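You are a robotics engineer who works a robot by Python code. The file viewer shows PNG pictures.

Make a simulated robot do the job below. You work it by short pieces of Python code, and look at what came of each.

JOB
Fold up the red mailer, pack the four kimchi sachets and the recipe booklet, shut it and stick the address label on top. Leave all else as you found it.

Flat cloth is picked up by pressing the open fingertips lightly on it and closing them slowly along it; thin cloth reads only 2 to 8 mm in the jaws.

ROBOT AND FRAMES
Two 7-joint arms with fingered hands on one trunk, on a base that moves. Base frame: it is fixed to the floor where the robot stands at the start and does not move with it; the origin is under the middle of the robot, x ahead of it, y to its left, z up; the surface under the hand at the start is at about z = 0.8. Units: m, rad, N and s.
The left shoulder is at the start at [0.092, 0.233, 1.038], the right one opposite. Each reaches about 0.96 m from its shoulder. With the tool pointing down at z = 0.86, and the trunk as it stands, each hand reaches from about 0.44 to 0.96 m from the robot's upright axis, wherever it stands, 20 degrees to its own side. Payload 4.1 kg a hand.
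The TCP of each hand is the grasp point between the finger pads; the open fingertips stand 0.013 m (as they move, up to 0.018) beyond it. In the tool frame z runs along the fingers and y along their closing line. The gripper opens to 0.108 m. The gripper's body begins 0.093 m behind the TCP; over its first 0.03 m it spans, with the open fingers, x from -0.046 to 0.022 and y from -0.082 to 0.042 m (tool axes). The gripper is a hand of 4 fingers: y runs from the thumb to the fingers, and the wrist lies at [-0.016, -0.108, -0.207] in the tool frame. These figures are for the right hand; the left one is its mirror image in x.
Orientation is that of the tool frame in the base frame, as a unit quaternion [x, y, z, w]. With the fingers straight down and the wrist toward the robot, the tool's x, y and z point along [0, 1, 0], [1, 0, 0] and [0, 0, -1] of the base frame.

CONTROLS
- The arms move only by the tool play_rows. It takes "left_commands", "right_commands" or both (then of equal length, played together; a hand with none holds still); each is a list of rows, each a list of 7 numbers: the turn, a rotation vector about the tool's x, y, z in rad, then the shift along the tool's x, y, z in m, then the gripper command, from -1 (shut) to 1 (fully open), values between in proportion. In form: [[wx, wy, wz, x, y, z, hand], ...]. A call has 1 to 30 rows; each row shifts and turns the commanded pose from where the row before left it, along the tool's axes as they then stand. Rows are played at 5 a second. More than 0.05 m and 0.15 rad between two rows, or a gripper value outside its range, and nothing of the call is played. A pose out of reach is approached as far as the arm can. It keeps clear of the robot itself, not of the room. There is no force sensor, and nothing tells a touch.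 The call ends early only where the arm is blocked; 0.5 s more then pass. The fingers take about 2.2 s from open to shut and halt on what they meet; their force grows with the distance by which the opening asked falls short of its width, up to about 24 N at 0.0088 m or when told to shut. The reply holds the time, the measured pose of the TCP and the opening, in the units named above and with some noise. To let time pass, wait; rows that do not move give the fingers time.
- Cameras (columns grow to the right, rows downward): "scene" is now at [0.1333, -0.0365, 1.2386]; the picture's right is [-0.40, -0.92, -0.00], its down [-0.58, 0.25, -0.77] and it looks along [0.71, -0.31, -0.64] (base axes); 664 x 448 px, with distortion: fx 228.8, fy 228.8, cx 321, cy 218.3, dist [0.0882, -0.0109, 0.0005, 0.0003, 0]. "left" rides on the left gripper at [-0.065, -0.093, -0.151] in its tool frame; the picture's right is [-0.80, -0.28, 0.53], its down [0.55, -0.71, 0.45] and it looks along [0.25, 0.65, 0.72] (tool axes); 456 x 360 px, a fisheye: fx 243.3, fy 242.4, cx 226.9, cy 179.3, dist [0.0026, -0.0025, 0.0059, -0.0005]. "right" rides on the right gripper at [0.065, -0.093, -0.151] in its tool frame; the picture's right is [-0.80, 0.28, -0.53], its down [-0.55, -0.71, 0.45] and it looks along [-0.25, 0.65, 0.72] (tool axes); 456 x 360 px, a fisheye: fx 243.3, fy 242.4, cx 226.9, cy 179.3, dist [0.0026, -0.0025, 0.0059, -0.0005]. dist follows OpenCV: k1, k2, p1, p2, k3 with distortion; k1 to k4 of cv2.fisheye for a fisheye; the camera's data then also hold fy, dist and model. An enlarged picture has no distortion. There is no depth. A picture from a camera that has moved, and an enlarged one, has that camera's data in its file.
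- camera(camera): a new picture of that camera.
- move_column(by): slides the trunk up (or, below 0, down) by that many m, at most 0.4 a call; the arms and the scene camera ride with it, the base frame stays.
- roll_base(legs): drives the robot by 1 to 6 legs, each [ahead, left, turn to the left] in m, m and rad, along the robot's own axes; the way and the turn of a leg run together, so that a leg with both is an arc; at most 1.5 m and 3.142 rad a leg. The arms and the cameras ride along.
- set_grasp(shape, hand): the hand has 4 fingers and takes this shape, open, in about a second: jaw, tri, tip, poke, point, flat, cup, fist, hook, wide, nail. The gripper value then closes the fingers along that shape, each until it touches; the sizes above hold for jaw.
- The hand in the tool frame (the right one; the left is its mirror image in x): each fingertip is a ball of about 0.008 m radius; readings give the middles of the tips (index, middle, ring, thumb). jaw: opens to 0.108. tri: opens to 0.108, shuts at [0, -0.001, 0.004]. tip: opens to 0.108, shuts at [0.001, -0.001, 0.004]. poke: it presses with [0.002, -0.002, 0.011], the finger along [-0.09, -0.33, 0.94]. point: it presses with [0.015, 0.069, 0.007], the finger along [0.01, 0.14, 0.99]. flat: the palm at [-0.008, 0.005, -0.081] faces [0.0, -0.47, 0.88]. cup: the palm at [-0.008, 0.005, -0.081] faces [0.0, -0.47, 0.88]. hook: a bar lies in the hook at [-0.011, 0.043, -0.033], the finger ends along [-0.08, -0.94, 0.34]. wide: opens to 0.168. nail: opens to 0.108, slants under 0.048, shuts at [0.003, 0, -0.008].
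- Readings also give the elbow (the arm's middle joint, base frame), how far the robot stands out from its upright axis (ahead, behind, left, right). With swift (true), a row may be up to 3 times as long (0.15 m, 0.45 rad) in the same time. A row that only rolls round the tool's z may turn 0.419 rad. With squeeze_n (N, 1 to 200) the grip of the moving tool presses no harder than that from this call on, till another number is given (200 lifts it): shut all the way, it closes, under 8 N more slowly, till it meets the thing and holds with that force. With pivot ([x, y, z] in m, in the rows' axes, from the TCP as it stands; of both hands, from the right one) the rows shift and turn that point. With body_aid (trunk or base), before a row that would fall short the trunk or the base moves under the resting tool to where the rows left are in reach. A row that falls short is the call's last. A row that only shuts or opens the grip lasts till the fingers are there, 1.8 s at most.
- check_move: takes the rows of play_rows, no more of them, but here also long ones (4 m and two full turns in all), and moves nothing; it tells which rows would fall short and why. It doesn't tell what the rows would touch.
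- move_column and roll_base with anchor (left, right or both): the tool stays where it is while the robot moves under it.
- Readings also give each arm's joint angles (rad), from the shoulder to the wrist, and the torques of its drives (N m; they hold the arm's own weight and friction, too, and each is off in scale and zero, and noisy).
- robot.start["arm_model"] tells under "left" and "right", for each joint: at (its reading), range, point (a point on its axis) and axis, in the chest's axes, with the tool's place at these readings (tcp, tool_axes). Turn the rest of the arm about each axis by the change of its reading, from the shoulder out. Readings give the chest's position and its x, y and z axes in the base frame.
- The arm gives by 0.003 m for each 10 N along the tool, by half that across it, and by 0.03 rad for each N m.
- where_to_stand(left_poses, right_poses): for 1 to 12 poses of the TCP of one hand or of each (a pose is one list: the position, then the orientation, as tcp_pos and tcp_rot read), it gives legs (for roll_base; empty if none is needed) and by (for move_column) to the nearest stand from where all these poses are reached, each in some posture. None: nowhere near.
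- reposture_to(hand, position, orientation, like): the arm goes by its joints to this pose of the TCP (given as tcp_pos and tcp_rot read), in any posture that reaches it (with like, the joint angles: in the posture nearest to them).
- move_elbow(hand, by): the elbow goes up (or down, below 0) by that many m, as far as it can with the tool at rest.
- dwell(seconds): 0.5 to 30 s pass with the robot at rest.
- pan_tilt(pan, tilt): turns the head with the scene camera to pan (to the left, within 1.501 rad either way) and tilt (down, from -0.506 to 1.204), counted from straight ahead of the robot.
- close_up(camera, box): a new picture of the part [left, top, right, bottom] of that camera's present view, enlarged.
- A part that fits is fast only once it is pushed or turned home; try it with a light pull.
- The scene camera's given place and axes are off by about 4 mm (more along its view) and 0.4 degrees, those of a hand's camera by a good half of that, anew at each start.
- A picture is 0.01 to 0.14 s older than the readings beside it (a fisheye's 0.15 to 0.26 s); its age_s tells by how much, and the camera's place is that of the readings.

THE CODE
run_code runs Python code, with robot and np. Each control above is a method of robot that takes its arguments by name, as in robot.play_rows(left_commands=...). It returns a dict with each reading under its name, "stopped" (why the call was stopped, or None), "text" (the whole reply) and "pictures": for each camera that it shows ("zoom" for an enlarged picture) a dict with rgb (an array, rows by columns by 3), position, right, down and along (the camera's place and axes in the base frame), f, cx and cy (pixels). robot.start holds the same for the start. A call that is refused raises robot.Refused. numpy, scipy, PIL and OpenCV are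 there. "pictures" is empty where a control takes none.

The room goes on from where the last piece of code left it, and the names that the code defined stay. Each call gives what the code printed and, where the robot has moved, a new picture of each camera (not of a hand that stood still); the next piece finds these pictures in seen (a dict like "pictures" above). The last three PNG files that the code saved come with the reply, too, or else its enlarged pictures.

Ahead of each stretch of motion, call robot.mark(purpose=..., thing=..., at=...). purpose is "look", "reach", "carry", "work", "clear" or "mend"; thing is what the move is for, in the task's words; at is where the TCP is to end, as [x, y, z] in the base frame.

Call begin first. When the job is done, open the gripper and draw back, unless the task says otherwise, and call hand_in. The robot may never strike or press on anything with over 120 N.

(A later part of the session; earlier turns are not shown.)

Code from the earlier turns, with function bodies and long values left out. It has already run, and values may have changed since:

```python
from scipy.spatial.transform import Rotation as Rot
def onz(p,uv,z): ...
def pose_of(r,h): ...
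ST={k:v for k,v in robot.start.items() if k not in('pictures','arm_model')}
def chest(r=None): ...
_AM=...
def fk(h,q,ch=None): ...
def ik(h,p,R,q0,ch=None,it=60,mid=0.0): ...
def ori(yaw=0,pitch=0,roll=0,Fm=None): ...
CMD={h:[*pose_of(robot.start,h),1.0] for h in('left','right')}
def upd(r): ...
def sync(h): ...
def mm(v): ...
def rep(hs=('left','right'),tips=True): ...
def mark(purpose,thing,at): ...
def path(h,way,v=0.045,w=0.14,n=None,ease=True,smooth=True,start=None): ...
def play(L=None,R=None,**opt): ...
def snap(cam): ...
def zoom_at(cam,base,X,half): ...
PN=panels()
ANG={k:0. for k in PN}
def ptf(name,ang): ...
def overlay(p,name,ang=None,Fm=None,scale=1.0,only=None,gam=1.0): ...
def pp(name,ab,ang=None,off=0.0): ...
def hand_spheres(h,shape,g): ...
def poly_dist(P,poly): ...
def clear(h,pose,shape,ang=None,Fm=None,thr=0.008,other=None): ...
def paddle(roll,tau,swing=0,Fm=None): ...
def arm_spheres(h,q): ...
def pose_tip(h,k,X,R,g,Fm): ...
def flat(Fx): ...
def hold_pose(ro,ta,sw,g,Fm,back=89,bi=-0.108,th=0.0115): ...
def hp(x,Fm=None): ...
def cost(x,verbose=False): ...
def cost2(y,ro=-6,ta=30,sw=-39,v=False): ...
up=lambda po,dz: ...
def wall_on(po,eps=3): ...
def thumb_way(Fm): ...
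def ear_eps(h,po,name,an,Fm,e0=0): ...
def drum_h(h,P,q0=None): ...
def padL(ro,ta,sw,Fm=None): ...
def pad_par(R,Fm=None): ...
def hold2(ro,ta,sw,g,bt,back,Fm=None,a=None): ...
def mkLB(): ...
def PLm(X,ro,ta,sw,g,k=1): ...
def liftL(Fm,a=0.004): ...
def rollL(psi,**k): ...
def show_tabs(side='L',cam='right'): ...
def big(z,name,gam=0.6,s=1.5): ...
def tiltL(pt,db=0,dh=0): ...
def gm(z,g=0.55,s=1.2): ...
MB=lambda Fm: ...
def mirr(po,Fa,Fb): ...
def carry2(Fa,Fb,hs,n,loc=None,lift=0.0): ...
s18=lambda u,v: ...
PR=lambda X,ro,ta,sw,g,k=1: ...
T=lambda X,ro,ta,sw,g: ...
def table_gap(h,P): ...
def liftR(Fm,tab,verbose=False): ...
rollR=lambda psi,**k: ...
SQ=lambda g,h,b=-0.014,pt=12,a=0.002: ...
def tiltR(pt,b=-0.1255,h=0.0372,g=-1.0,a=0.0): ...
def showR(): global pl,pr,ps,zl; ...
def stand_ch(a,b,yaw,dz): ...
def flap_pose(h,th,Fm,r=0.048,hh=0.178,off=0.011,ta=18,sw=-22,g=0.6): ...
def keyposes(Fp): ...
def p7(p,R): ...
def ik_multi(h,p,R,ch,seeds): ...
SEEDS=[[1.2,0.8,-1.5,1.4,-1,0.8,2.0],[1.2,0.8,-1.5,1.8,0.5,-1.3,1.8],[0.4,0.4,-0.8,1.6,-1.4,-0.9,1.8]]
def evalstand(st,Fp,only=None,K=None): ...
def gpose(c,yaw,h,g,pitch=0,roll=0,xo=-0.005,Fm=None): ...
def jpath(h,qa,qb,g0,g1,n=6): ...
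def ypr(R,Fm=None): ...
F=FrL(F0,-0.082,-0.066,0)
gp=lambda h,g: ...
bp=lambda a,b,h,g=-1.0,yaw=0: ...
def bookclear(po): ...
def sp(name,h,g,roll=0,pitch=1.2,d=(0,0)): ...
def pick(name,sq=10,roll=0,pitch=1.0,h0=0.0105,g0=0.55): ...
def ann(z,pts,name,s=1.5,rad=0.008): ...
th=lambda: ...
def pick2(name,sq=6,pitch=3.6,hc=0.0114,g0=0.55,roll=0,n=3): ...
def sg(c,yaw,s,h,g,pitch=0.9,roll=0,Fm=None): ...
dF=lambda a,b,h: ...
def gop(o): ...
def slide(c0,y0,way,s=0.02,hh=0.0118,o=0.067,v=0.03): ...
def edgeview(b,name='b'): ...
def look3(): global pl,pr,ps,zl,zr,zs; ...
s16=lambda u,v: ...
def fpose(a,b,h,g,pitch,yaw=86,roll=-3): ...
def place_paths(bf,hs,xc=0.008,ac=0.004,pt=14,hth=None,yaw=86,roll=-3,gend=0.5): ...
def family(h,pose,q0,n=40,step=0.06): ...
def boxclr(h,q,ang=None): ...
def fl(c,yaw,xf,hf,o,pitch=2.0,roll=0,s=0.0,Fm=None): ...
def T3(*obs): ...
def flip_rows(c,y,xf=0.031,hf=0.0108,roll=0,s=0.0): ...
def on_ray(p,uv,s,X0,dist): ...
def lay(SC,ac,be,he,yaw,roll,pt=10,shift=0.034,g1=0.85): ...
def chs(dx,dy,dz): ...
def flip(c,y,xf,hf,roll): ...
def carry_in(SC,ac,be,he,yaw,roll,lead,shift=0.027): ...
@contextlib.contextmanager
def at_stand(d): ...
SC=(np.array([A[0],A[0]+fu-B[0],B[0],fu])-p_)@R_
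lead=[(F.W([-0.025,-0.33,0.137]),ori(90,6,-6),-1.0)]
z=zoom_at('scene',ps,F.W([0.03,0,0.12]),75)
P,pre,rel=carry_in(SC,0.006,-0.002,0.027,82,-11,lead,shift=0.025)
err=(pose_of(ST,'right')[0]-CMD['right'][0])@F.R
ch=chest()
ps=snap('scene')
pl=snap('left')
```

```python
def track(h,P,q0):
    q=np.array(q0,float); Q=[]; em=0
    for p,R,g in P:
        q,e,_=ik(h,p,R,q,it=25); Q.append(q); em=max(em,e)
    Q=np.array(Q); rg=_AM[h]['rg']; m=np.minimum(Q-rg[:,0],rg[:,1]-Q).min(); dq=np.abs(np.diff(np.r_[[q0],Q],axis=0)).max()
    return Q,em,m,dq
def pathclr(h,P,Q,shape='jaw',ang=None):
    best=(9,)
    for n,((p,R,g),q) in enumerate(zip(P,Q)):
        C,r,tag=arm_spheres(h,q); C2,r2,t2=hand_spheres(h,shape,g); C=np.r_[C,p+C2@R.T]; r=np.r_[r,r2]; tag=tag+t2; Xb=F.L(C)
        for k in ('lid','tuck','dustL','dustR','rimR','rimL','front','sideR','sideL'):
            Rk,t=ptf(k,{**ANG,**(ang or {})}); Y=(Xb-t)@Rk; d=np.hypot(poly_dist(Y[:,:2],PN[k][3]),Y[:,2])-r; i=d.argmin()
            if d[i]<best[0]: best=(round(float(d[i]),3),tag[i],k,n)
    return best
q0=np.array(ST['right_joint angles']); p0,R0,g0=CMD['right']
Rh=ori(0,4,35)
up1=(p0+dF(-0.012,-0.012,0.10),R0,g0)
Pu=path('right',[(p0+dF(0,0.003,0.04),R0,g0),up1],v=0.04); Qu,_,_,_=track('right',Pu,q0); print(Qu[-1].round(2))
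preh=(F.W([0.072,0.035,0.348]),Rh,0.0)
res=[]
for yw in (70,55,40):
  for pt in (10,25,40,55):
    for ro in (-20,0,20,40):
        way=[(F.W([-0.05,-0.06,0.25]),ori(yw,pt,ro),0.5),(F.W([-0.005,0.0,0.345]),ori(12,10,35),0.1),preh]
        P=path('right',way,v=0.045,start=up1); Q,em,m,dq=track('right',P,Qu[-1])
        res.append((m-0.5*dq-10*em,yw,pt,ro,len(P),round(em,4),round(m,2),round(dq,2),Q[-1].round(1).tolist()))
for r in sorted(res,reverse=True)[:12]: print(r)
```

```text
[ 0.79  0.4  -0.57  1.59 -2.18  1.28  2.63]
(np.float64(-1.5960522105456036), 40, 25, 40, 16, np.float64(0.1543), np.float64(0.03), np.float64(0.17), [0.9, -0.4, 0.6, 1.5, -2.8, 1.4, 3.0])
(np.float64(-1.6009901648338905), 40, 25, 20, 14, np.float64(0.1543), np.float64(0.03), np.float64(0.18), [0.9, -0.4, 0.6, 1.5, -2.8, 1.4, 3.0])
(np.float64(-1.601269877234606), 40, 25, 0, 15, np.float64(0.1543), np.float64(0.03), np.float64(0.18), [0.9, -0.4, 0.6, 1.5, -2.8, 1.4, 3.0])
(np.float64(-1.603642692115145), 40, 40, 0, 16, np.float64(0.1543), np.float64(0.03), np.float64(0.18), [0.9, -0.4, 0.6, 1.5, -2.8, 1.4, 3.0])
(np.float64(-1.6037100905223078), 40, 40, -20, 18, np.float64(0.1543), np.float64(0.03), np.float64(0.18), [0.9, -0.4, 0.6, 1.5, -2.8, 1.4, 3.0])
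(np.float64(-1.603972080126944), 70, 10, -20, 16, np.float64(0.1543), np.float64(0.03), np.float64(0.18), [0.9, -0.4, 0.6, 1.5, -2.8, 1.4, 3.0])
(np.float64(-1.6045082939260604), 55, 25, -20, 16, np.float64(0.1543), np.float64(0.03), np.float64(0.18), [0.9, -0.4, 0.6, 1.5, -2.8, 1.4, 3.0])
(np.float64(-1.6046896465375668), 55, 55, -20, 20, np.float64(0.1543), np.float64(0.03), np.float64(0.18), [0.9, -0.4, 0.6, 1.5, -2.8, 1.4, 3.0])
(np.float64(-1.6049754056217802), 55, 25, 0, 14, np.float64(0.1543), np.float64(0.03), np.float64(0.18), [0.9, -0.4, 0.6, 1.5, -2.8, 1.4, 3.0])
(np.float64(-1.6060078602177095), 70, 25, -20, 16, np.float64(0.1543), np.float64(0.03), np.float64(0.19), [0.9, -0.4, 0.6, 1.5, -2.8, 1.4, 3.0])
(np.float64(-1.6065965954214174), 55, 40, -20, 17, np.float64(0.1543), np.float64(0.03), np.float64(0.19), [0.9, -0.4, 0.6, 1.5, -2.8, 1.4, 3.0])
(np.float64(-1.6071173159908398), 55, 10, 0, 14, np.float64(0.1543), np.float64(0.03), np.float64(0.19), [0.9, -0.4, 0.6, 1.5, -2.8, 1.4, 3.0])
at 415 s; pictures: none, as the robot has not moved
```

```python
def jpath(h,qa,qb,g,n=24):
    Q=[qa+(qb-qa)*u for u in np.linspace(0,1,n)]; P=[(*fk(h,q)[:2],g) for q in Q]; return P,Q
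def hand_gap(h,P,Q,shape='jaw'):
    o='left' if h=='right' else 'right'; p2,R2=pose_of(ST,o); C2,r2,t2=hand_spheres(o,'jaw',CMD[o][2]); C2=p2+C2@R2.T; C3,r3,t3=arm_spheres(o,np.array(ST[o+'_joint angles'])); C2=np.r_[C2,C3]; r2=np.r_[r2,r3]; best=9
    for (p,R,g),q in zip(P,Q):
        C,r,tag=arm_spheres(h,q); Ch,rh,th_=hand_spheres(h,shape,g); C=np.r_[C,p+Ch@R.T]; r=np.r_[r,rh]
        best=min(best,(np.linalg.norm(C[:,None]-C2,axis=-1)-r[:,None]-r2).min())
    return round(float(best),3)
for st in ((-0.02,-0.07,0.15),(-0.06,-0.12,0.17)):
    s0=(F.W(st),R0,1.0); Ps=path('right',[(p0+dF(0,0.003,0.05),R0,g0),s0],v=0.04); Qs,_,_,_=track('right',Ps,q0); qa=Qs[-1]
    for tg in ((0.072,0.035,0.36),(0.0,-0.02,0.36),(-0.02,-0.04,0.33)):
        po=(F.W(tg),Rh,1.0); qb,e,_,m=ik_multi('right',po[0],Rh,ch,SEEDS)
        if qb[5]>0: print('other branch'); continue
        for qq in family('right',po,qb,step=0.15)[::5]:
            P,Q=jpath('right',qa,qq,1.0); X=np.array([F.L(x[0]) for x in P]); L=np.linalg.norm(np.diff(X,axis=0),axis=1).sum()
            dev=np.linalg.norm(np.cross(X-X[0],(X[-1]-X[0])/np.linalg.norm(X[-1]-X[0])),axis=1).max()
            print(st,tg,qq.round(1),'elb %.2f'%F.L(fk('right',qq)[2][3])[2],'len %.2f dev %.2f'%(L,dev),'mid',X[12].round(2),pathclr('right',P,Q),hand_gap('right',P,Q))
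```

```text
(-0.02, -0.07, 0.15) (0.072, 0.035, 0.36) [ 2.2  0.6 -2.3  1.8  0.6 -0.5  3. ] elb 0.70 len 0.74 dev 0.32 mid [-0.25  0.12  0.34] (0.015, 'ringtip', 'tuck', 22) 0.111
(-0.02, -0.07, 0.15) (0.072, 0.035, 0.36) [ 1.9  0.7 -1.9  1.8  0.7 -0.8  2.5] elb 0.63 len 0.72 dev 0.28 mid [-0.19  0.12  0.43] (0.046, 'ringtip', 'tuck', 22) 0.135
(-0.02, -0.07, 0.15) (0.072, 0.035, 0.36) [ 1.6  0.7 -1.4  1.8  0.7 -1.1  2.2] elb 0.51 len 0.72 dev 0.23 mid [-0.1  0.1  0.5] (0.049, 'ringtip', 'tuck', 23) 0.147
(-0.02, -0.07, 0.15) (0.072, 0.035, 0.36) [ 1.2  0.5 -1.   1.8  0.6 -1.4  1.8] elb 0.38 len 0.76 dev 0.18 mid [-0.03  0.07  0.55] (0.049, 'ringtip', 'tuck', 23) 0.149
(-0.02, -0.07, 0.15) (0.072, 0.035, 0.36) [ 1.   0.1 -0.6  1.7  0.3 -1.6  1.4] elb 0.28 len 0.82 dev 0.16 mid [0.03 0.03 0.58] (0.049, 'ringtip', 'tuck', 23) 0.148
(-0.02, -0.07, 0.15) (0.072, 0.035, 0.36) [ 0.9 -0.2 -0.2  1.7 -0.  -1.7  1. ] elb 0.25 len 0.91 dev 0.17 mid [0.06 0.   0.61] (0.049, 'ringtip', 'tuck', 23) 0.144
(-0.02, -0.07, 0.15) (0.0, -0.02, 0.36) [ 2.2  0.8 -2.2  2.1  0.5 -0.7  3. ] elb 0.71 len 0.72 dev 0.30 mid [-0.28  0.09  0.38] (0.038, 'ringtip', 'tuck', 23) 0.132
(-0.02, -0.07, 0.15) (0.0, -0.02, 0.36) [ 1.9  0.8 -1.8  2.2  0.6 -0.9  2.6] elb 0.63 len 0.72 dev 0.25 mid [-0.22  0.09  0.45] (0.038, 'ringtip', 'tuck', 23) 0.145
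(-0.02, -0.07, 0.15) (0.0, -0.02, 0.36) [ 1.5  0.8 -1.4  2.2  0.7 -1.2  2.3] elb 0.50 len 0.74 dev 0.18 mid [-0.14  0.07  0.52] (0.038, 'ringtip', 'tuck', 23) 0.152
(-0.02, -0.07, 0.15) (0.0, -0.02, 0.36) [ 1.1  0.6 -0.9  2.1  0.6 -1.5  1.9] elb 0.37 len 0.78 dev 0.13 mid [-0.07  0.03  0.57] (0.038, 'ringtip', 'tuck', 23) 0.153
(-0.02, -0.07, 0.15) (0.0, -0.02, 0.36) [ 0.9  0.2 -0.6  2.1  0.4 -1.8  1.5] elb 0.26 len 0.84 dev 0.11 mid [-0.02 -0.    0.6 ] (0.038, 'ringtip', 'tuck', 23) 0.149
(-0.02, -0.07, 0.15) (0.0, -0.02, 0.36) [ 0.8 -0.2 -0.3  2.   0.  -1.9  1.1] elb 0.21 len 0.92 dev 0.12 mid [ 0.01 -0.03  0.61] (0.038, 'ringtip', 'tuck', 23) 0.145
(-0.02, -0.07, 0.15) (-0.02, -0.04, 0.33) [ 2.1  0.8 -2.2  2.2  0.4 -0.8  3. ] elb 0.68 len 0.70 dev 0.28 mid [-0.28  0.08  0.38] (0.04, 'mid', 'tuck', 23) 0.133
(-0.02, -0.07, 0.15) (-0.02, -0.04, 0.33) [ 1.8  0.9 -1.8  2.2  0.5 -1.   2.6] elb 0.59 len 0.71 dev 0.23 mid [-0.22  0.08  0.44] (0.04, 'mid', 'tuck', 23) 0.145
(-0.02, -0.07, 0.15) (-0.02, -0.04, 0.33) [ 1.4  0.8 -1.3  2.2  0.6 -1.3  2.3] elb 0.47 len 0.73 dev 0.16 mid [-0.15  0.06  0.51] (0.04, 'mid', 'tuck', 23) 0.152
(-0.02, -0.07, 0.15) (-0.02, -0.04, 0.33) [ 1.   0.6 -0.9  2.2  0.5 -1.6  1.9] elb 0.33 len 0.77 dev 0.12 mid [-0.08  0.02  0.55] (0.04, 'mid', 'tuck', 23) 0.152
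(-0.02, -0.07, 0.15) (-0.02, -0.04, 0.33) [ 0.8  0.2 -0.6  2.2  0.3 -1.8  1.5] elb 0.22 len 0.84 dev 0.11 mid [-0.03 -0.01  0.58] (0.036, 'ringtip', 'tuck', 22) 0.148
(-0.02, -0.07, 0.15) (-0.02, -0.04, 0.33) [ 0.7 -0.2 -0.4  2.1 -0.  -1.9  1. ] elb 0.18 len 0.92 dev 0.12 mid [ 0.   -0.03  0.6 ] (0.031, 'ringtip', 'tuck', 22) 0.142
(-0.06, -0.12, 0.17) (0.072, 0.035, 0.36) [ 2.2  0.6 -2.3  1.8  0.6 -0.5  3. ] elb 0.70 len 0.77 dev 0.33 mid [-0.28  0.09  0.35] (0.011, 'ringtip', 'tuck', 22) 0.123
(-0.06, -0.12, 0.17) (0.072, 0.035, 0.36) [ 1.9  0.7 -1.9  1.8  0.7 -0.8  2.5] elb 0.63 len 0.75 dev 0.30 mid [-0.22  0.09  0.44] (0.042, 'ringtip', 'tuck', 22) 0.187
(-0.06, -0.12, 0.17) (0.072, 0.035, 0.36) [ 1.6  0.7 -1.4  1.8  0.7 -1.1  2.2] elb 0.51 len 0.75 dev 0.26 mid [-0.14  0.08  0.51] (0.049, 'ringtip', 'tuck', 23) 0.196
(-0.06, -0.12, 0.17) (0.072, 0.035, 0.36) [ 1.2  0.5 -1.   1.8  0.6 -1.4  1.8] elb 0.38 len 0.78 dev 0.23 mid [-0.06  0.04  0.56] (0.049, 'ringtip', 'tuck', 23) 0.199
(-0.06, -0.12, 0.17) (0.072, 0.035, 0.36) [ 1.   0.1 -0.6  1.7  0.3 -1.6  1.4] elb 0.28 len 0.85 dev 0.22 mid [-0.    0.    0.59] (0.049, 'ringtip', 'tuck', 23) 0.196
(-0.06, -0.12, 0.17) (0.072, 0.035, 0.36) [ 0.9 -0.2 -0.2  1.7 -0.  -1.7  1. ] elb 0.25 len 0.95 dev 0.24 mid [ 0.04 -0.03  0.62] (0.049, 'ringtip', 'tuck', 23) 0.193
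(-0.06, -0.12, 0.17) (0.0, -0.02, 0.36) [ 2.2  0.8 -2.2  2.1  0.5 -0.7  3. ] elb 0.71 len 0.74 dev 0.32 mid [-0.31  0.06  0.38] (0.038, 'ringtip', 'tuck', 23) 0.157
(-0.06, -0.12, 0.17) (0.0, -0.02, 0.36) [ 1.9  0.8 -1.8  2.2  0.6 -0.9  2.6] elb 0.63 len 0.74 dev 0.28 mid [-0.25  0.06  0.46] (0.038, 'ringtip', 'tuck', 23) 0.196
(-0.06, -0.12, 0.17) (0.0, -0.02, 0.36) [ 1.5  0.8 -1.4  2.2  0.7 -1.2  2.3] elb 0.50 len 0.75 dev 0.23 mid [-0.18  0.04  0.53] (0.038, 'ringtip', 'tuck', 23) 0.203
(-0.06, -0.12, 0.17) (0.0, -0.02, 0.36) [ 1.1  0.6 -0.9  2.1  0.6 -1.5  1.9] elb 0.37 len 0.80 dev 0.19 mid [-0.11  0.01  0.58] (0.038, 'ringtip', 'tuck', 23) 0.203
(-0.06, -0.12, 0.17) (0.0, -0.02, 0.36) [ 0.9  0.2 -0.6  2.1  0.4 -1.8  1.5] elb 0.26 len 0.86 dev 0.17 mid [-0.05 -0.03  0.61] (0.038, 'ringtip', 'tuck', 23) 0.199
(-0.06, -0.12, 0.17) (0.0, -0.02, 0.36) [ 0.8 -0.2 -0.3  2.   0.  -1.9  1.1] elb 0.21 len 0.94 dev 0.18 mid [-0.02 -0.06  0.63] (0.038, 'ringtip', 'tuck', 23) 0.194
(-0.06, -0.12, 0.17) (-0.02, -0.04, 0.33) [ 2.1  0.8 -2.2  2.2  0.4 -0.8  3. ] elb 0.68 len 0.73 dev 0.31 mid [-0.31  0.05  0.38] (0.04, 'mid', 'tuck', 23) 0.16
(-0.06, -0.12, 0.17) (-0.02, -0.04, 0.33) [ 1.8  0.9 -1.8  2.2  0.5 -1.   2.6] elb 0.59 len 0.73 dev 0.26 mid [-0.25  0.05  0.45] (0.04, 'mid', 'tuck', 23) 0.196
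(-0.06, -0.12, 0.17) (-0.02, -0.04, 0.33) [ 1.4  0.8 -1.3  2.2  0.6 -1.3  2.3] elb 0.47 len 0.75 dev 0.21 mid [-0.18  0.03  0.52] (0.04, 'mid', 'tuck', 23) 0.203
(-0.06, -0.12, 0.17) (-0.02, -0.04, 0.33) [ 1.   0.6 -0.9  2.2  0.5 -1.6  1.9] elb 0.33 len 0.79 dev 0.17 mid [-0.11 -0.    0.56] (0.04, 'mid', 'tuck', 23) 0.203
(-0.06, -0.12, 0.17) (-0.02, -0.04, 0.33) [ 0.8  0.2 -0.6  2.2  0.3 -1.8  1.5] elb 0.22 len 0.86 dev 0.15 mid [-0.06 -0.04  0.59] (0.038, 'ringtip', 'tuck', 22) 0.198
(-0.06, -0.12, 0.17) (-0.02, -0.04, 0.33) [ 0.7 -0.2 -0.4  2.1 -0.  -1.9  1. ] elb 0.18 len 0.94 dev 0.17 mid [-0.03 -0.07  0.61] (0.033, 'ringtip', 'tuck', 22) 0.193
at 415 s; pictures: none, as the robot has not moved
```

```python
for th_ in (-10,20,60,90,120,140,150,160,168):
    po=flap_pose('left',th_,F,r=0.052)
    print(th_,mm(F.L(po[0])),clear('left',po,'jaw',ang={'dustL':max(0,th_)},thr=0.012,other=((F.W([0.075,0.075,0.28]),Rh,-0.9),'jaw')))
print(ptf('dustL',{**ANG,'dustL':90}))
print(pp('dustL',{**ANG,'dustL':90}) if callable(pp) else None)
```

```text
-10 [ 49.9 165.3 188.2] ['index-dustL 2']
20 [ 22.5 168.6 188.2] ['indextip-dustL -6']
60 [ -9.5 151.5 188.2] ['indextip-dustL -7']
90 [-22.  127.  188.2] ['indextip-dustL -4']
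120 [-20.5  99.5 188.2] ['indextip-dustL -1']
140 [-11.9  83.2 188.2] ['indextip-dustL 2']
150 [ -5.5  76.5 188.2] ['indextip-dustL 4']
160 [  1.9  70.9 188.2] ['mid-dustL 3']
168 [  8.4  67.4 188.2] ['mid-lid 8', 'mid-dustL 1']
(array([[ 0.0075, -1.    , -0.    ],
       [ 0.    ,  0.    , -1.    ],
       [ 1.    ,  0.0075,  0.    ]]), array([ 0.2012,  0.1185, -0.0808]))
Traceback (most recent call last):
  File "code258", line 5, in <module>
    print(pp('dustL',{**ANG,'dustL':90}) if callable(pp) else None)
          ~~^^^^^^^^^^^^^^^^^^^^^^^^^^^^
  File "code59", line 5, in pp
    R,t=ptf(name,{**ANG,**(ang or {})}); ab=np.array(ab,float)
                                            ~~~~~~~~^^^^^^^^^^
TypeError: float() argument must be a string or a real number, not 'dict'
at 415 s; pictures: none, as the robot has not moved
```

```python
s0=(F.W([-0.02,-0.07,0.15]),R0,g0); Ps=path('right',[(p0+dF(0,0.003,0.05),R0,g0),s0],v=0.04)
mark('clear','yellow kimchi sachet',s0[0]); play(R=Ps)
hold=F.W([0.075,0.075,0.28])
mark('reach','mailer lid',hold)
upd(robot.set_grasp(shape='jaw',hand='right')); sync('right'); CMD['right'][2]=1.0
qa=np.array(ST['right_joint angles'])
po=(F.W([0.0,-0.02,0.36]),Rh,1.0); qb,e,_=ik('right',po[0],Rh,[1.1,0.6,-0.9,2.1,0.6,-1.5,1.9])
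P,Q=jpath('right',qa,qb,1.0); X=np.array([F.L(x[0]) for x in P]); dev=np.linalg.norm(np.cross(X-X[0],(X[-1]-X[0])/np.linalg.norm(X[-1]-X[0])),axis=1).max()
cl=pathclr('right',P,Q); print(qa,qb.round(2),e,dev,cl,hand_gap('right',P,Q))
if cl[0]>0.02 and dev<0.17:
    r=upd(robot.reposture_to(hand='right',position=[float(v) for v in po[0]],orientation=[float(v) for v in Rot.from_matrix(Rh).as_quat()],like=[float(v) for v in qb])); print(r['stopped'])
    sync('right'); CMD['right'][2]=1.0; rep(('right',),tips=False)
ps=snap('scene'); z=zoom_at('scene',ps,F.W([0.03,0,0.16]),85); overlay(z,'a',ANG,F,1.5)
pr=snap('right'); overlay(pr,'b',ANG,F,2)
```

```text
[ 0.764  0.438 -0.553  1.662 -2.173  1.307  2.649] [ 1.14  0.57 -0.93  2.14  0.57 -1.54  1.91] 3.981277941219583e-06 0.13134850389241307 (0.038, 'ringtip', 'tuck', 23) 0.154
None
right tcp [ -0.2 -20.6 359. ] meas-cmd [0. 0. 0.] rot err [0. 0. 0.] open 0.1048 jaw
   q [ 1.24  0.65 -1.04  2.16  0.62 -1.46  2.03] tau [22.9, 5.47, 10.82, 2.67, -1.29, 0.12, -0.16] elbow [-0.12 -0.47  0.4 ]
t 420.8
at 421 s; pictures: scene, right, a.png, b.png
```

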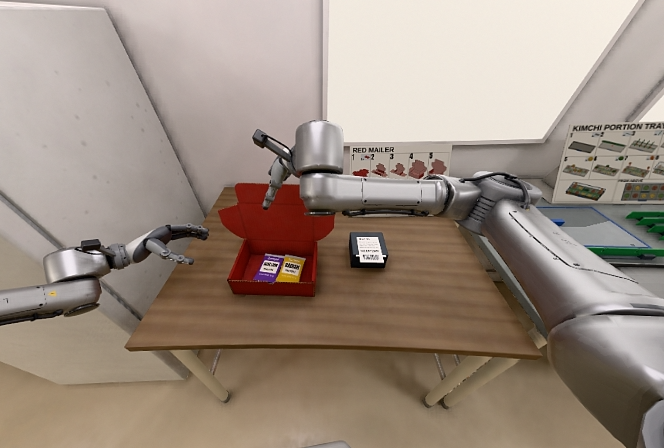

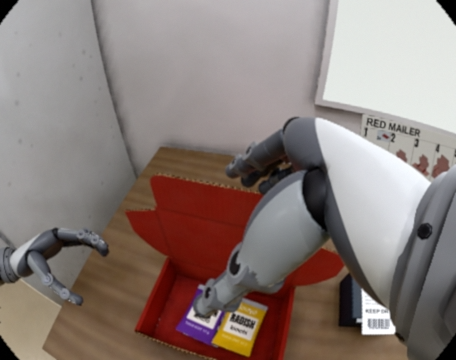

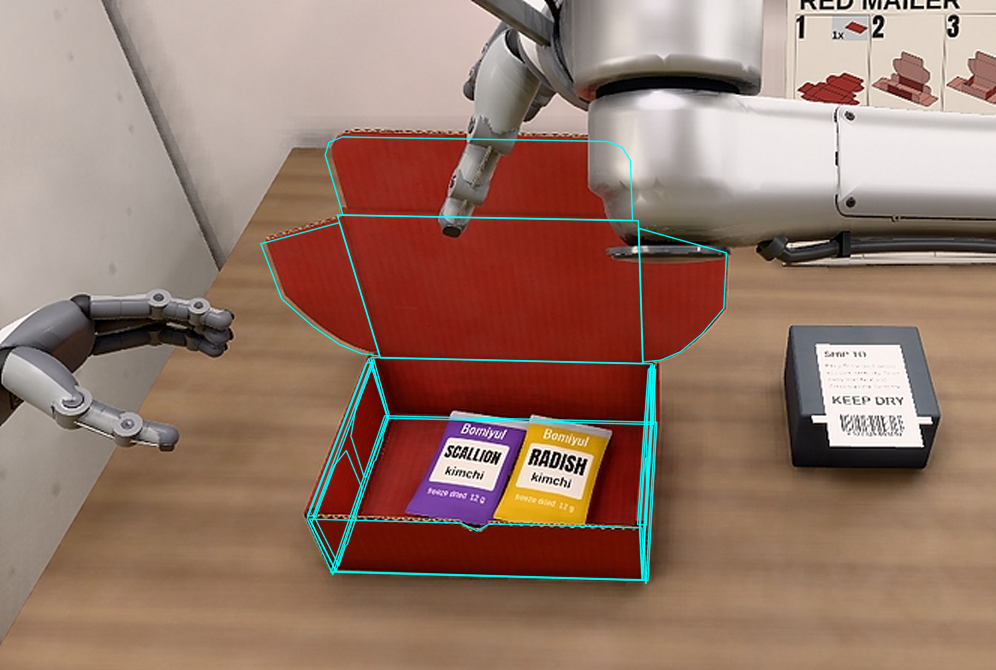

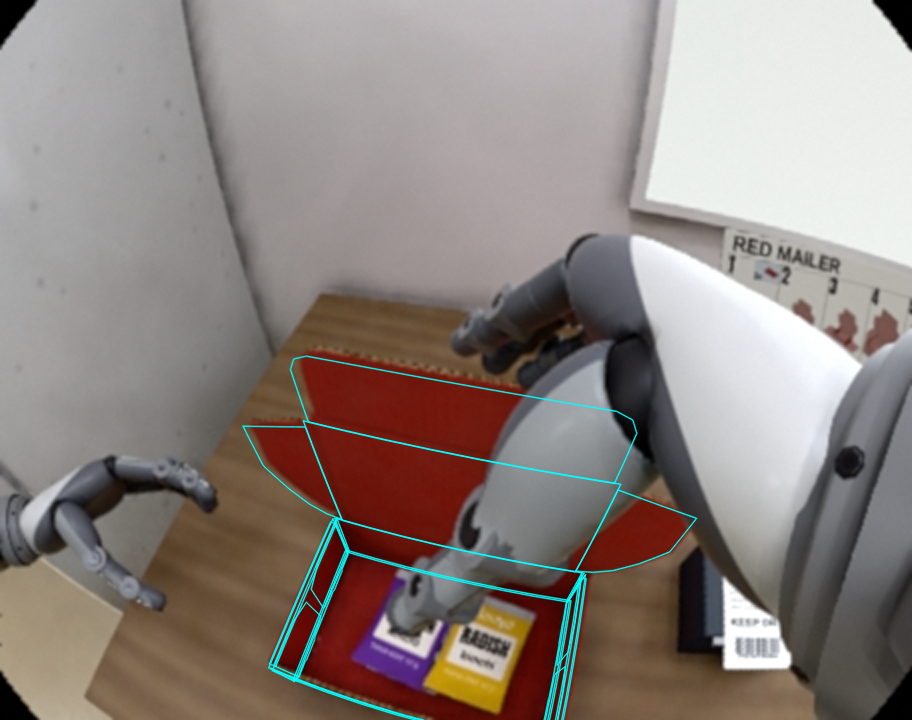

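```python
pl=snap('left')
r=T3((z,(267,237),1.5),(pr,(250,423),2),(pl,(470,246),2)); print(r[1],mm(F.L(r[0])))
for uv in ((330,350),(400,363),(480,380)):
    print(mm(F.L(onz(pr,(uv[0]/2-0.25,uv[1]/2-0.25),0.8005+0.3115))))
for uv in ((360,131),(560,135)):
    print(mm(F.L(onz(z,(uv[0]/1.5,uv[1]/1.5),0.8005+0.3115))))
print(mm(pp('tuck',[[0.391,0.096],[0.391,-0.096]])),mm(pp('dustL',[[0.289,0.186]])))
big(zoom_at('left',pl,F.W([0.08,0.12,0.25]),60),'a',0.7,1.5)
```

```text
[0.0014, 0.002, 0.0007] [ 92.7 183.7 207.5]
[ 93.9  82.4 311.5]
[ 93.5  34.6 311.5]
[ 91.1 -15.4 311.5]
[ 92.3  84.4 311.5]
[ 91.5 -62.  311.5]
[[ 85.7  96.  311.1]
 [ 85.7 -96.  311.1]] [[ 84.9 186.  209.1]]
at 421 s; pictures: a.png
```

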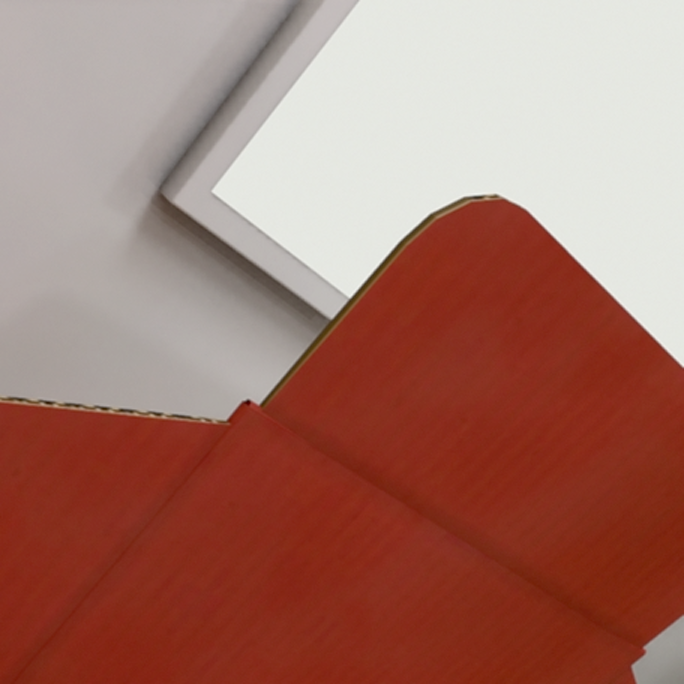

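```python
ANG['lid']=1.1
def flap_pose(h,th,Fm,r=0.052,hh=0.178,off=0.011,ta=18,sw=-22,g=0.6,a0=0.0865):
    t=np.radians(th); X=np.array([a0-r*np.sin(t)+off*np.cos(t),-0.117-r*np.cos(t)-off*np.sin(t),hh])
    if h=='right': return pose_tip(h,1,X,paddle(0,ta,sw,Fm),g,Fm)
    return pose_tip(h,1,X*[1,-1,1],padL(0,ta,sw,Fm),g,Fm)
g_=CMD['left'][2]; sync('left'); CMD['left'][2]=g_
hold=F.W([0.0895,0.074,0.284])
PR=path('right',[(F.W([0.075,0.025,0.358]),Rh,0.3),(F.W([0.0895,0.048,0.325]),Rh,-0.1),(hold,Rh,-0.5)],v=0.03)
s_=flap_pose('left',-14,F)
PL=path('left',[(s_[0]+dF(-0.01,0.048,0),s_[1],0.6),(s_[0]+dF(0.003,0.03,0),s_[1],0.6),s_],v=0.025)
Q,em,m,dq=track('right',PR,ST['right_joint angles']); print(em,m,dq,Q[-1].round(2))
for x in PR: print(mm(F.L(x[0])),round(x[2],2),clear('right',x,'jaw',thr=0.012))
for x in PL: print(mm(F.L(x[0])),clear('left',x,'jaw',thr=0.012))
arc=[flap_pose('left',t,F) for t in np.r_[-6:60:8.0,60:166:15.0]]
Q,em,m,dq=track('left',PL+arc,ST['left_joint angles']); print(em,m,dq,Q[-1].round(2))
for t in (0,20,60,90,120,150,165): print(t,clear('left',flap_pose('left',t,F),'jaw',ang={'dustL':t},thr=0.012,other=((hold,Rh,-0.9),'jaw')))
```

```text
4.578352339932309e-06 0.4260871513444253 0.11688407365773079 [ 1.25  0.41 -1.15  1.65  0.52 -1.18  1.93]
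[ 18.6 -12.2 359. ] 0.87 []
[ 47.5   3.1 358.8] 0.63 []
[ 68.9  18.8 358.3] 0.39 []
[ 83.4  34.7 348.7] 0.13 []
[ 89.5  50.8 320.8] -0.14 []
[ 89.5  66.8 295.7] -0.39 ['indextip-tuck 12']
[ 89.5  74.  284. ] -0.5 ['indextip-tuck 9']
[-11.5 208.8 178.7] []
[ 12.  210.9 183.7] []
[ 31.9 211.7 187. ] []
[ 48.5 211.8 188.2] []
[ 61.4 194.5 188.2] []
[ 60.5 174.1 188.2] ['index-dustL 11']
[ 58.4 163.8 188.2] ['index-dustL 7']
0.00019191493766179693 0.6776091651820844 0.08755090091247286 [ 0.91  1.14 -1.43  1.8   0.89  0.26  1.68]
0 ['index-dustL -4']
20 ['indextip-dustL -4']
60 ['indextip-dustL -5']
90 ['indextip-dustL -4']
120 ['indextip-dustL -2']
150 ['indextip-dustL 2']
165 ['mid-lid 8', 'mid-dustL -1']
at 421 s; pictures: none, as the robot has not moved
```

```python
mark('reach','mailer lid and left dust flap',hold)
play(L=PL,R=PR); rep(tips=False); tau0=np.array(ST['right_joint torques'])
play(R=[(hold,Rh,-1.0)],squeeze_n=200); print(ST['right_opening'],mm(ST['right_fingertips']).tolist(),ST['t'])
ps=snap('scene'); z=zoom_at('scene',ps,F.W([0.03,0.04,0.16]),85); overlay(z,'a',ANG,F,1.5)
pl=snap('left'); overlay(pl,'b',ANG,F,2)
pr=snap('right'); overlay(pr,'c',ANG,F,2)
```

```text
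left tcp [ 55.2 163.2 187.5] meas-cmd [-3.3 -0.6 -0.7] rot err [ 0.001 -0.001 -0.001] open 0.0890 jaw
   q [ 1.08  1.13 -1.71  1.43  0.7   0.63  2.01] tau [20.31, 9.94, 8.49, -0.05, 0.02, 0.89, 0.03] elbow [-0.35  0.4   0.42]
right tcp [ 89.4  75.3 285.2] meas-cmd [-0.1  1.3  1.2] rot err [ 0.001  0.001 -0.001] open 0.0304 jaw
   q [ 1.24  0.4  -1.13  1.65  0.5  -1.2   1.92] tau [24.84, 5.28, 11.04, 4.34, -1.39, 0.38, -0.07] elbow [-0.11 -0.38  0.37]
t 422.8
0.0001 [[10.6, 3.1, 4.6], [-9.2, 3.8, 3.3], [-27.6, 3.4, 1.5], [1.1, -10.5, 2.7]] 424.9
at 425 s; pictures: scene, right, left, a.png, b.png, c.png
```

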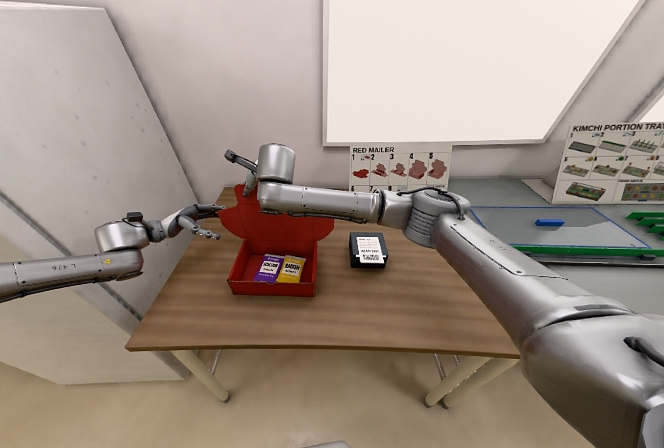

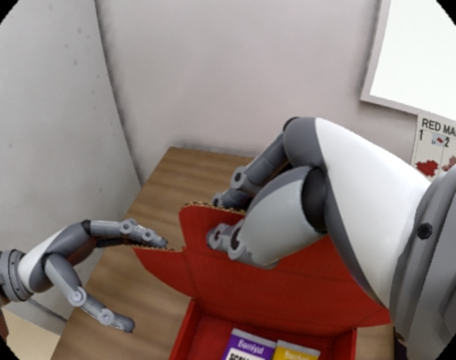

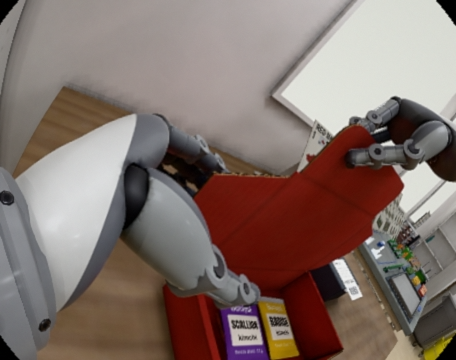

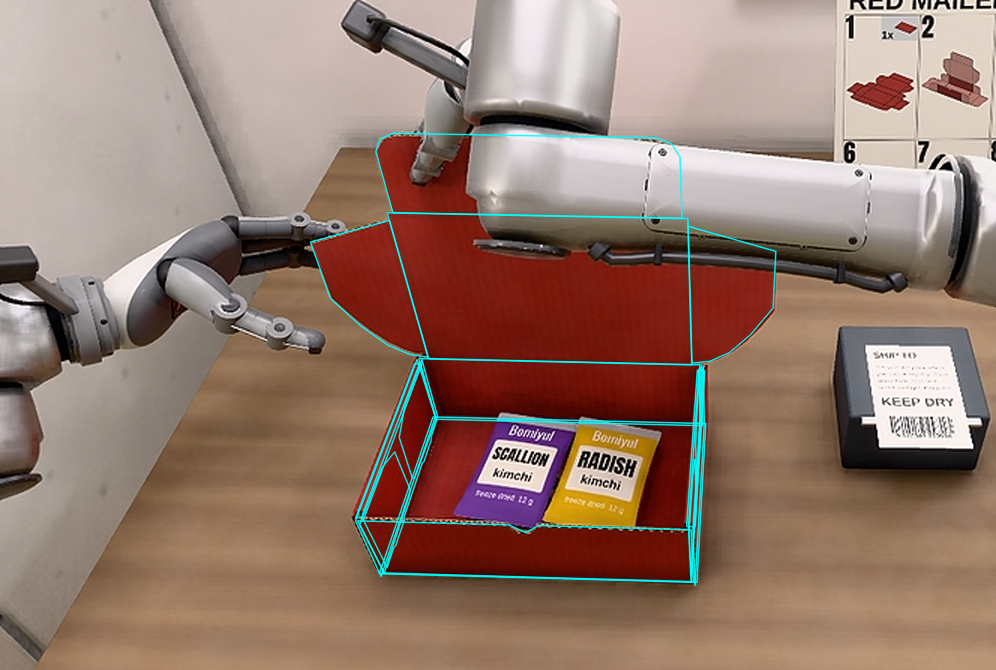

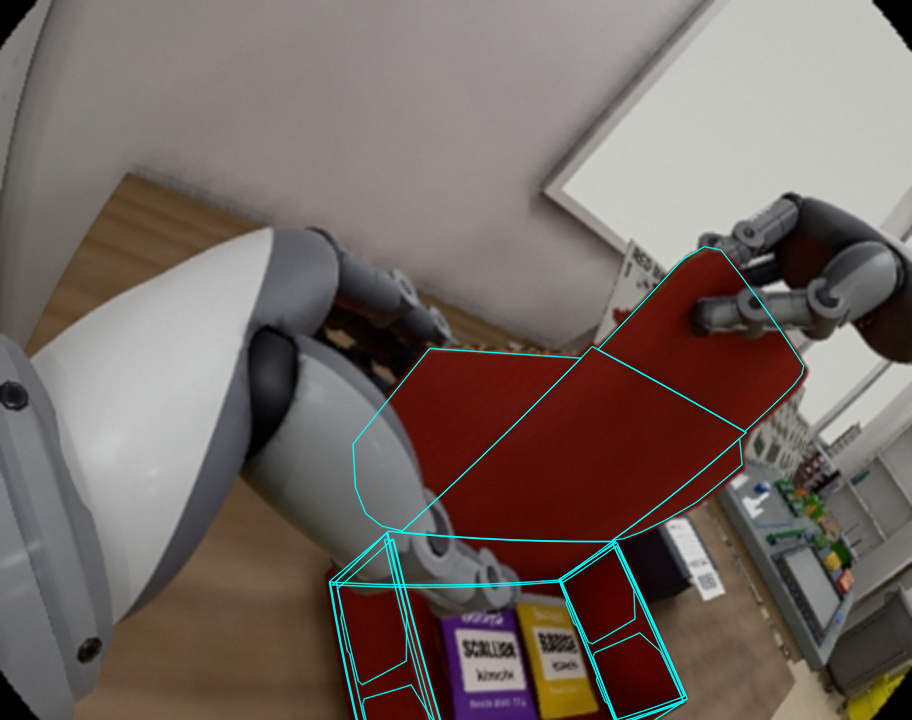

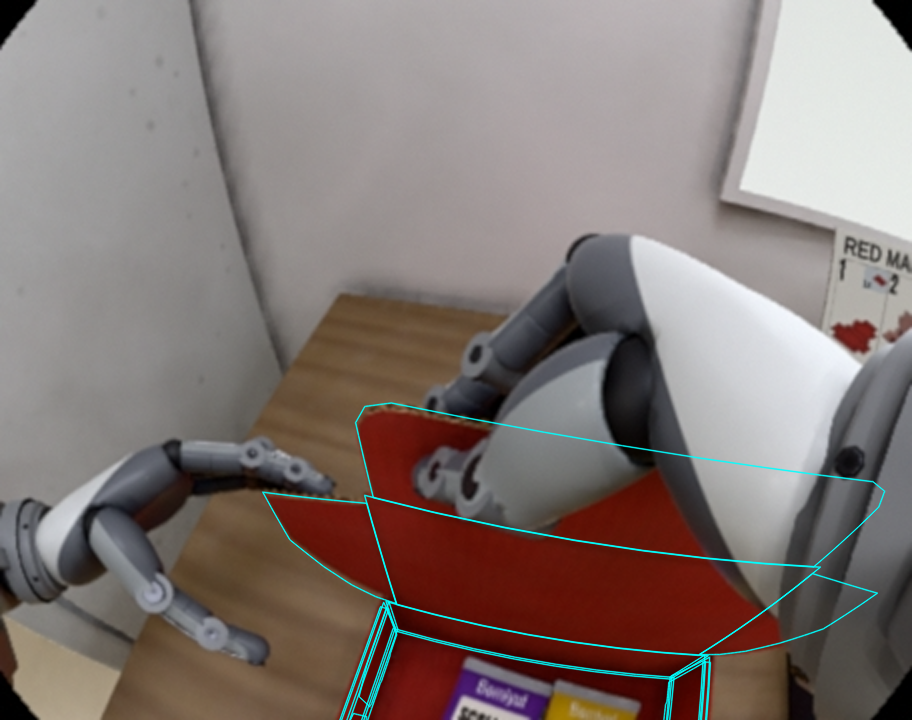

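```python
def force(h,tau_ref,tau=None):
    q=np.array(ST[h+'_joint angles']); p,R,P_,A=fk(h,q); J=np.cross(A,p-P_); d=np.array(tau if tau is not None else ST[h+'_joint torques'])-tau_ref
    return (np.linalg.lstsq(J,d,rcond=None)[0]@F.R).round(1)
g_=CMD['left'][2]; sync('left'); CMD['left'][2]=g_
tauL=np.array(ST['left_joint torques'])
arc1=[flap_pose('left',t,F) for t in (-12,-7,-1,6,14,22,30,39,48,57,64)]
PRd=[(hold+dF(0,0,-0.0022),Rh,-1.0),(hold+dF(0,0,-0.0045),Rh,-1.0)]
mark('work','left dust flap',arc1[-1][0]); play(L=arc1,R=PRd); rep(tips=False); print(force('right',tau0),mm(ST['right_fingertips']).tolist())
A2={**ANG,'dustL':68}
ps=snap('scene'); z=zoom_at('scene',ps,F.W([0.03,0.04,0.16]),85); overlay(z,'a',A2,F,1.5)
pl=snap('left'); overlay(pl,'b',A2,F,2)
pr=snap('right'); overlay(pr,'c',A2,F,2)
```

```text
left tcp [ -5.6 149.6 187.2] meas-cmd [ 1.1  0.9 -1. ] rot err [-0.002  0.007 -0.004] open 0.0884 jaw
   q [ 0.97  1.26 -1.61  1.7   0.76  0.5   1.85] tau [16.75, 9.24, 6.91, 2.77, -0.99, 1.34, -0.03] elbow [-0.4   0.42  0.42]
right tcp [ 89.   75.  284.8] meas-cmd [-0.5  1.   5.3] rot err [ 0.001  0.005 -0.004] open 0.0001 jaw
   q [ 1.24  0.4  -1.15  1.65  0.51 -1.18  1.93] tau [20.78, 5.97, 7.88, 2.39, -0.17, -0.6, -0.39] elbow [-0.11 -0.38  0.37]
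t 427.6
[ 2.  -0.2 -7. ] [[10.6, 3.1, 4.6], [-9.2, 4.1, 4.0], [-26.9, 3.5, 0.2], [0.8, -9.1, 3.8]]
at 428 s; pictures: scene, left, a.png, b.png, c.png
```

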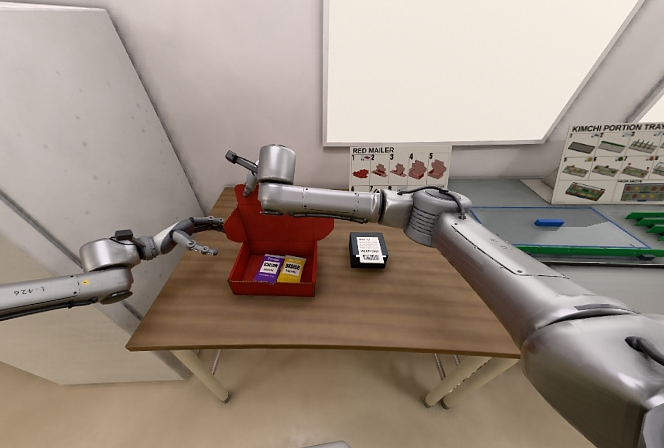

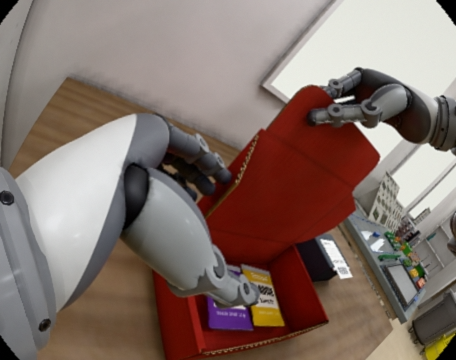

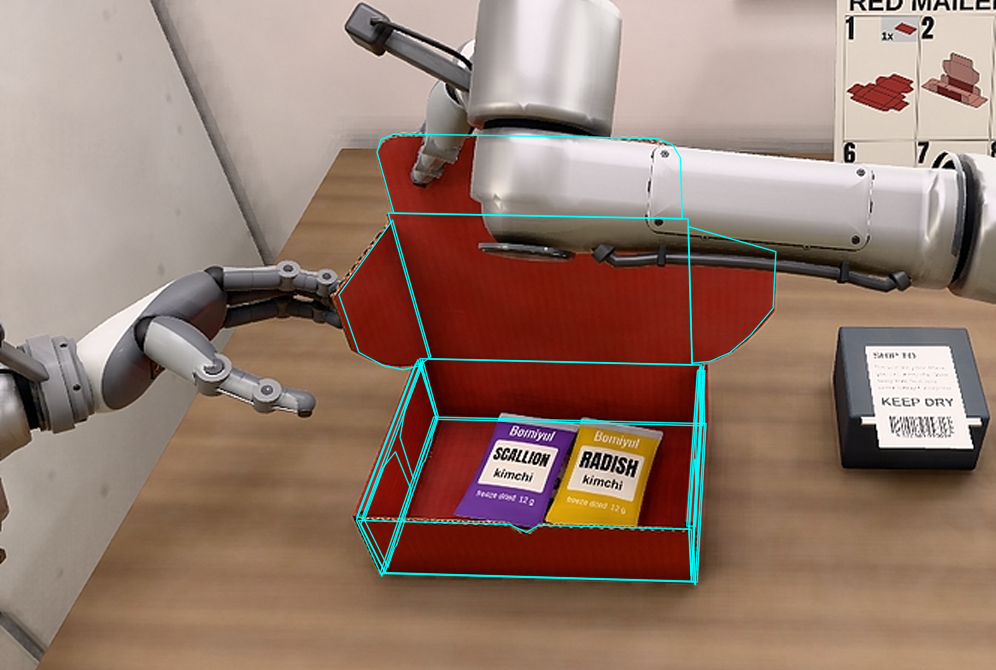

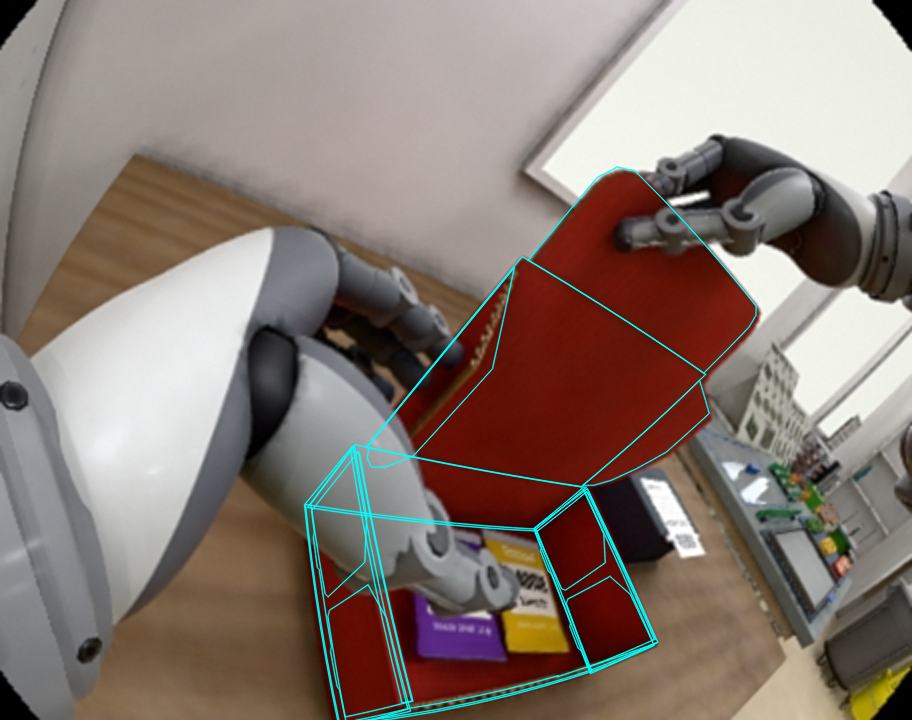

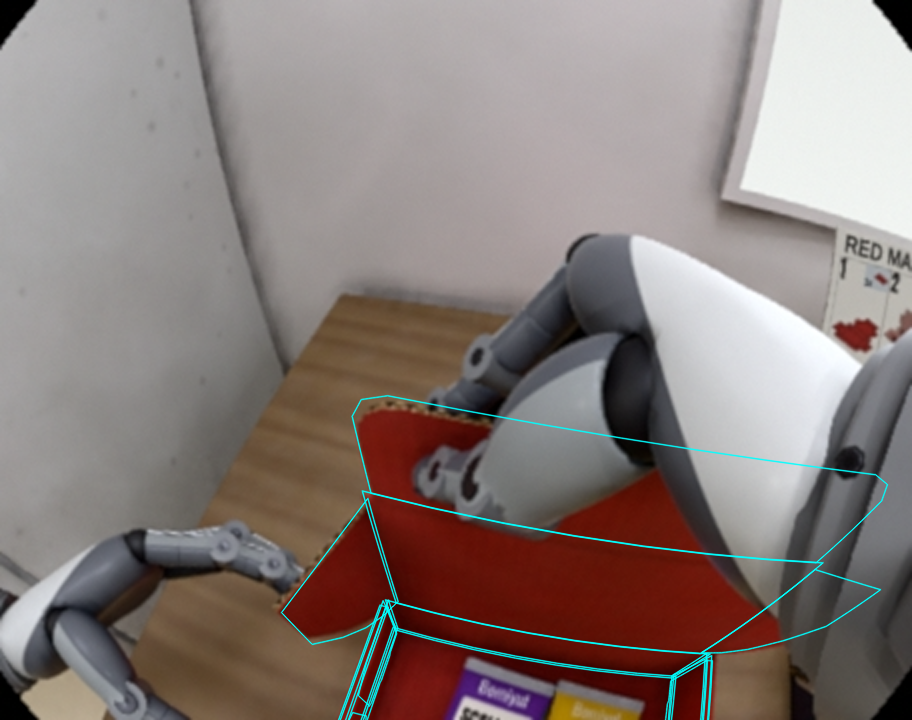

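```python
arc2=[flap_pose('left',t,F) for t in (74,88,102,116,130,143,154,161,164,164,164)]
mark('work','left dust flap',arc2[-1][0]); play(L=arc2); print(force('left',tauL),force('right',tau0))
pr=snap('right'); overlay(pr,'c',{**ANG,'dustL':162},F,2)
back=[flap_pose('left',t,F) for t in (155,138,118,98,80,66)]
mark('clear','left dust flap',back[-1][0]); play(L=back)
A2={**ANG,'dustL':90}
ps=snap('scene'); z=zoom_at('scene',ps,F.W([0.03,0.04,0.16]),85); overlay(z,'a',A2,F,1.5)
pr=snap('right'); overlay(pr,'b',A2,F,2)
```

```text
[-3.6 -2.   1.7] [-0.5  0.3 -6.9]
at 433 s; pictures: scene, left, c.png, a.png, b.png
```

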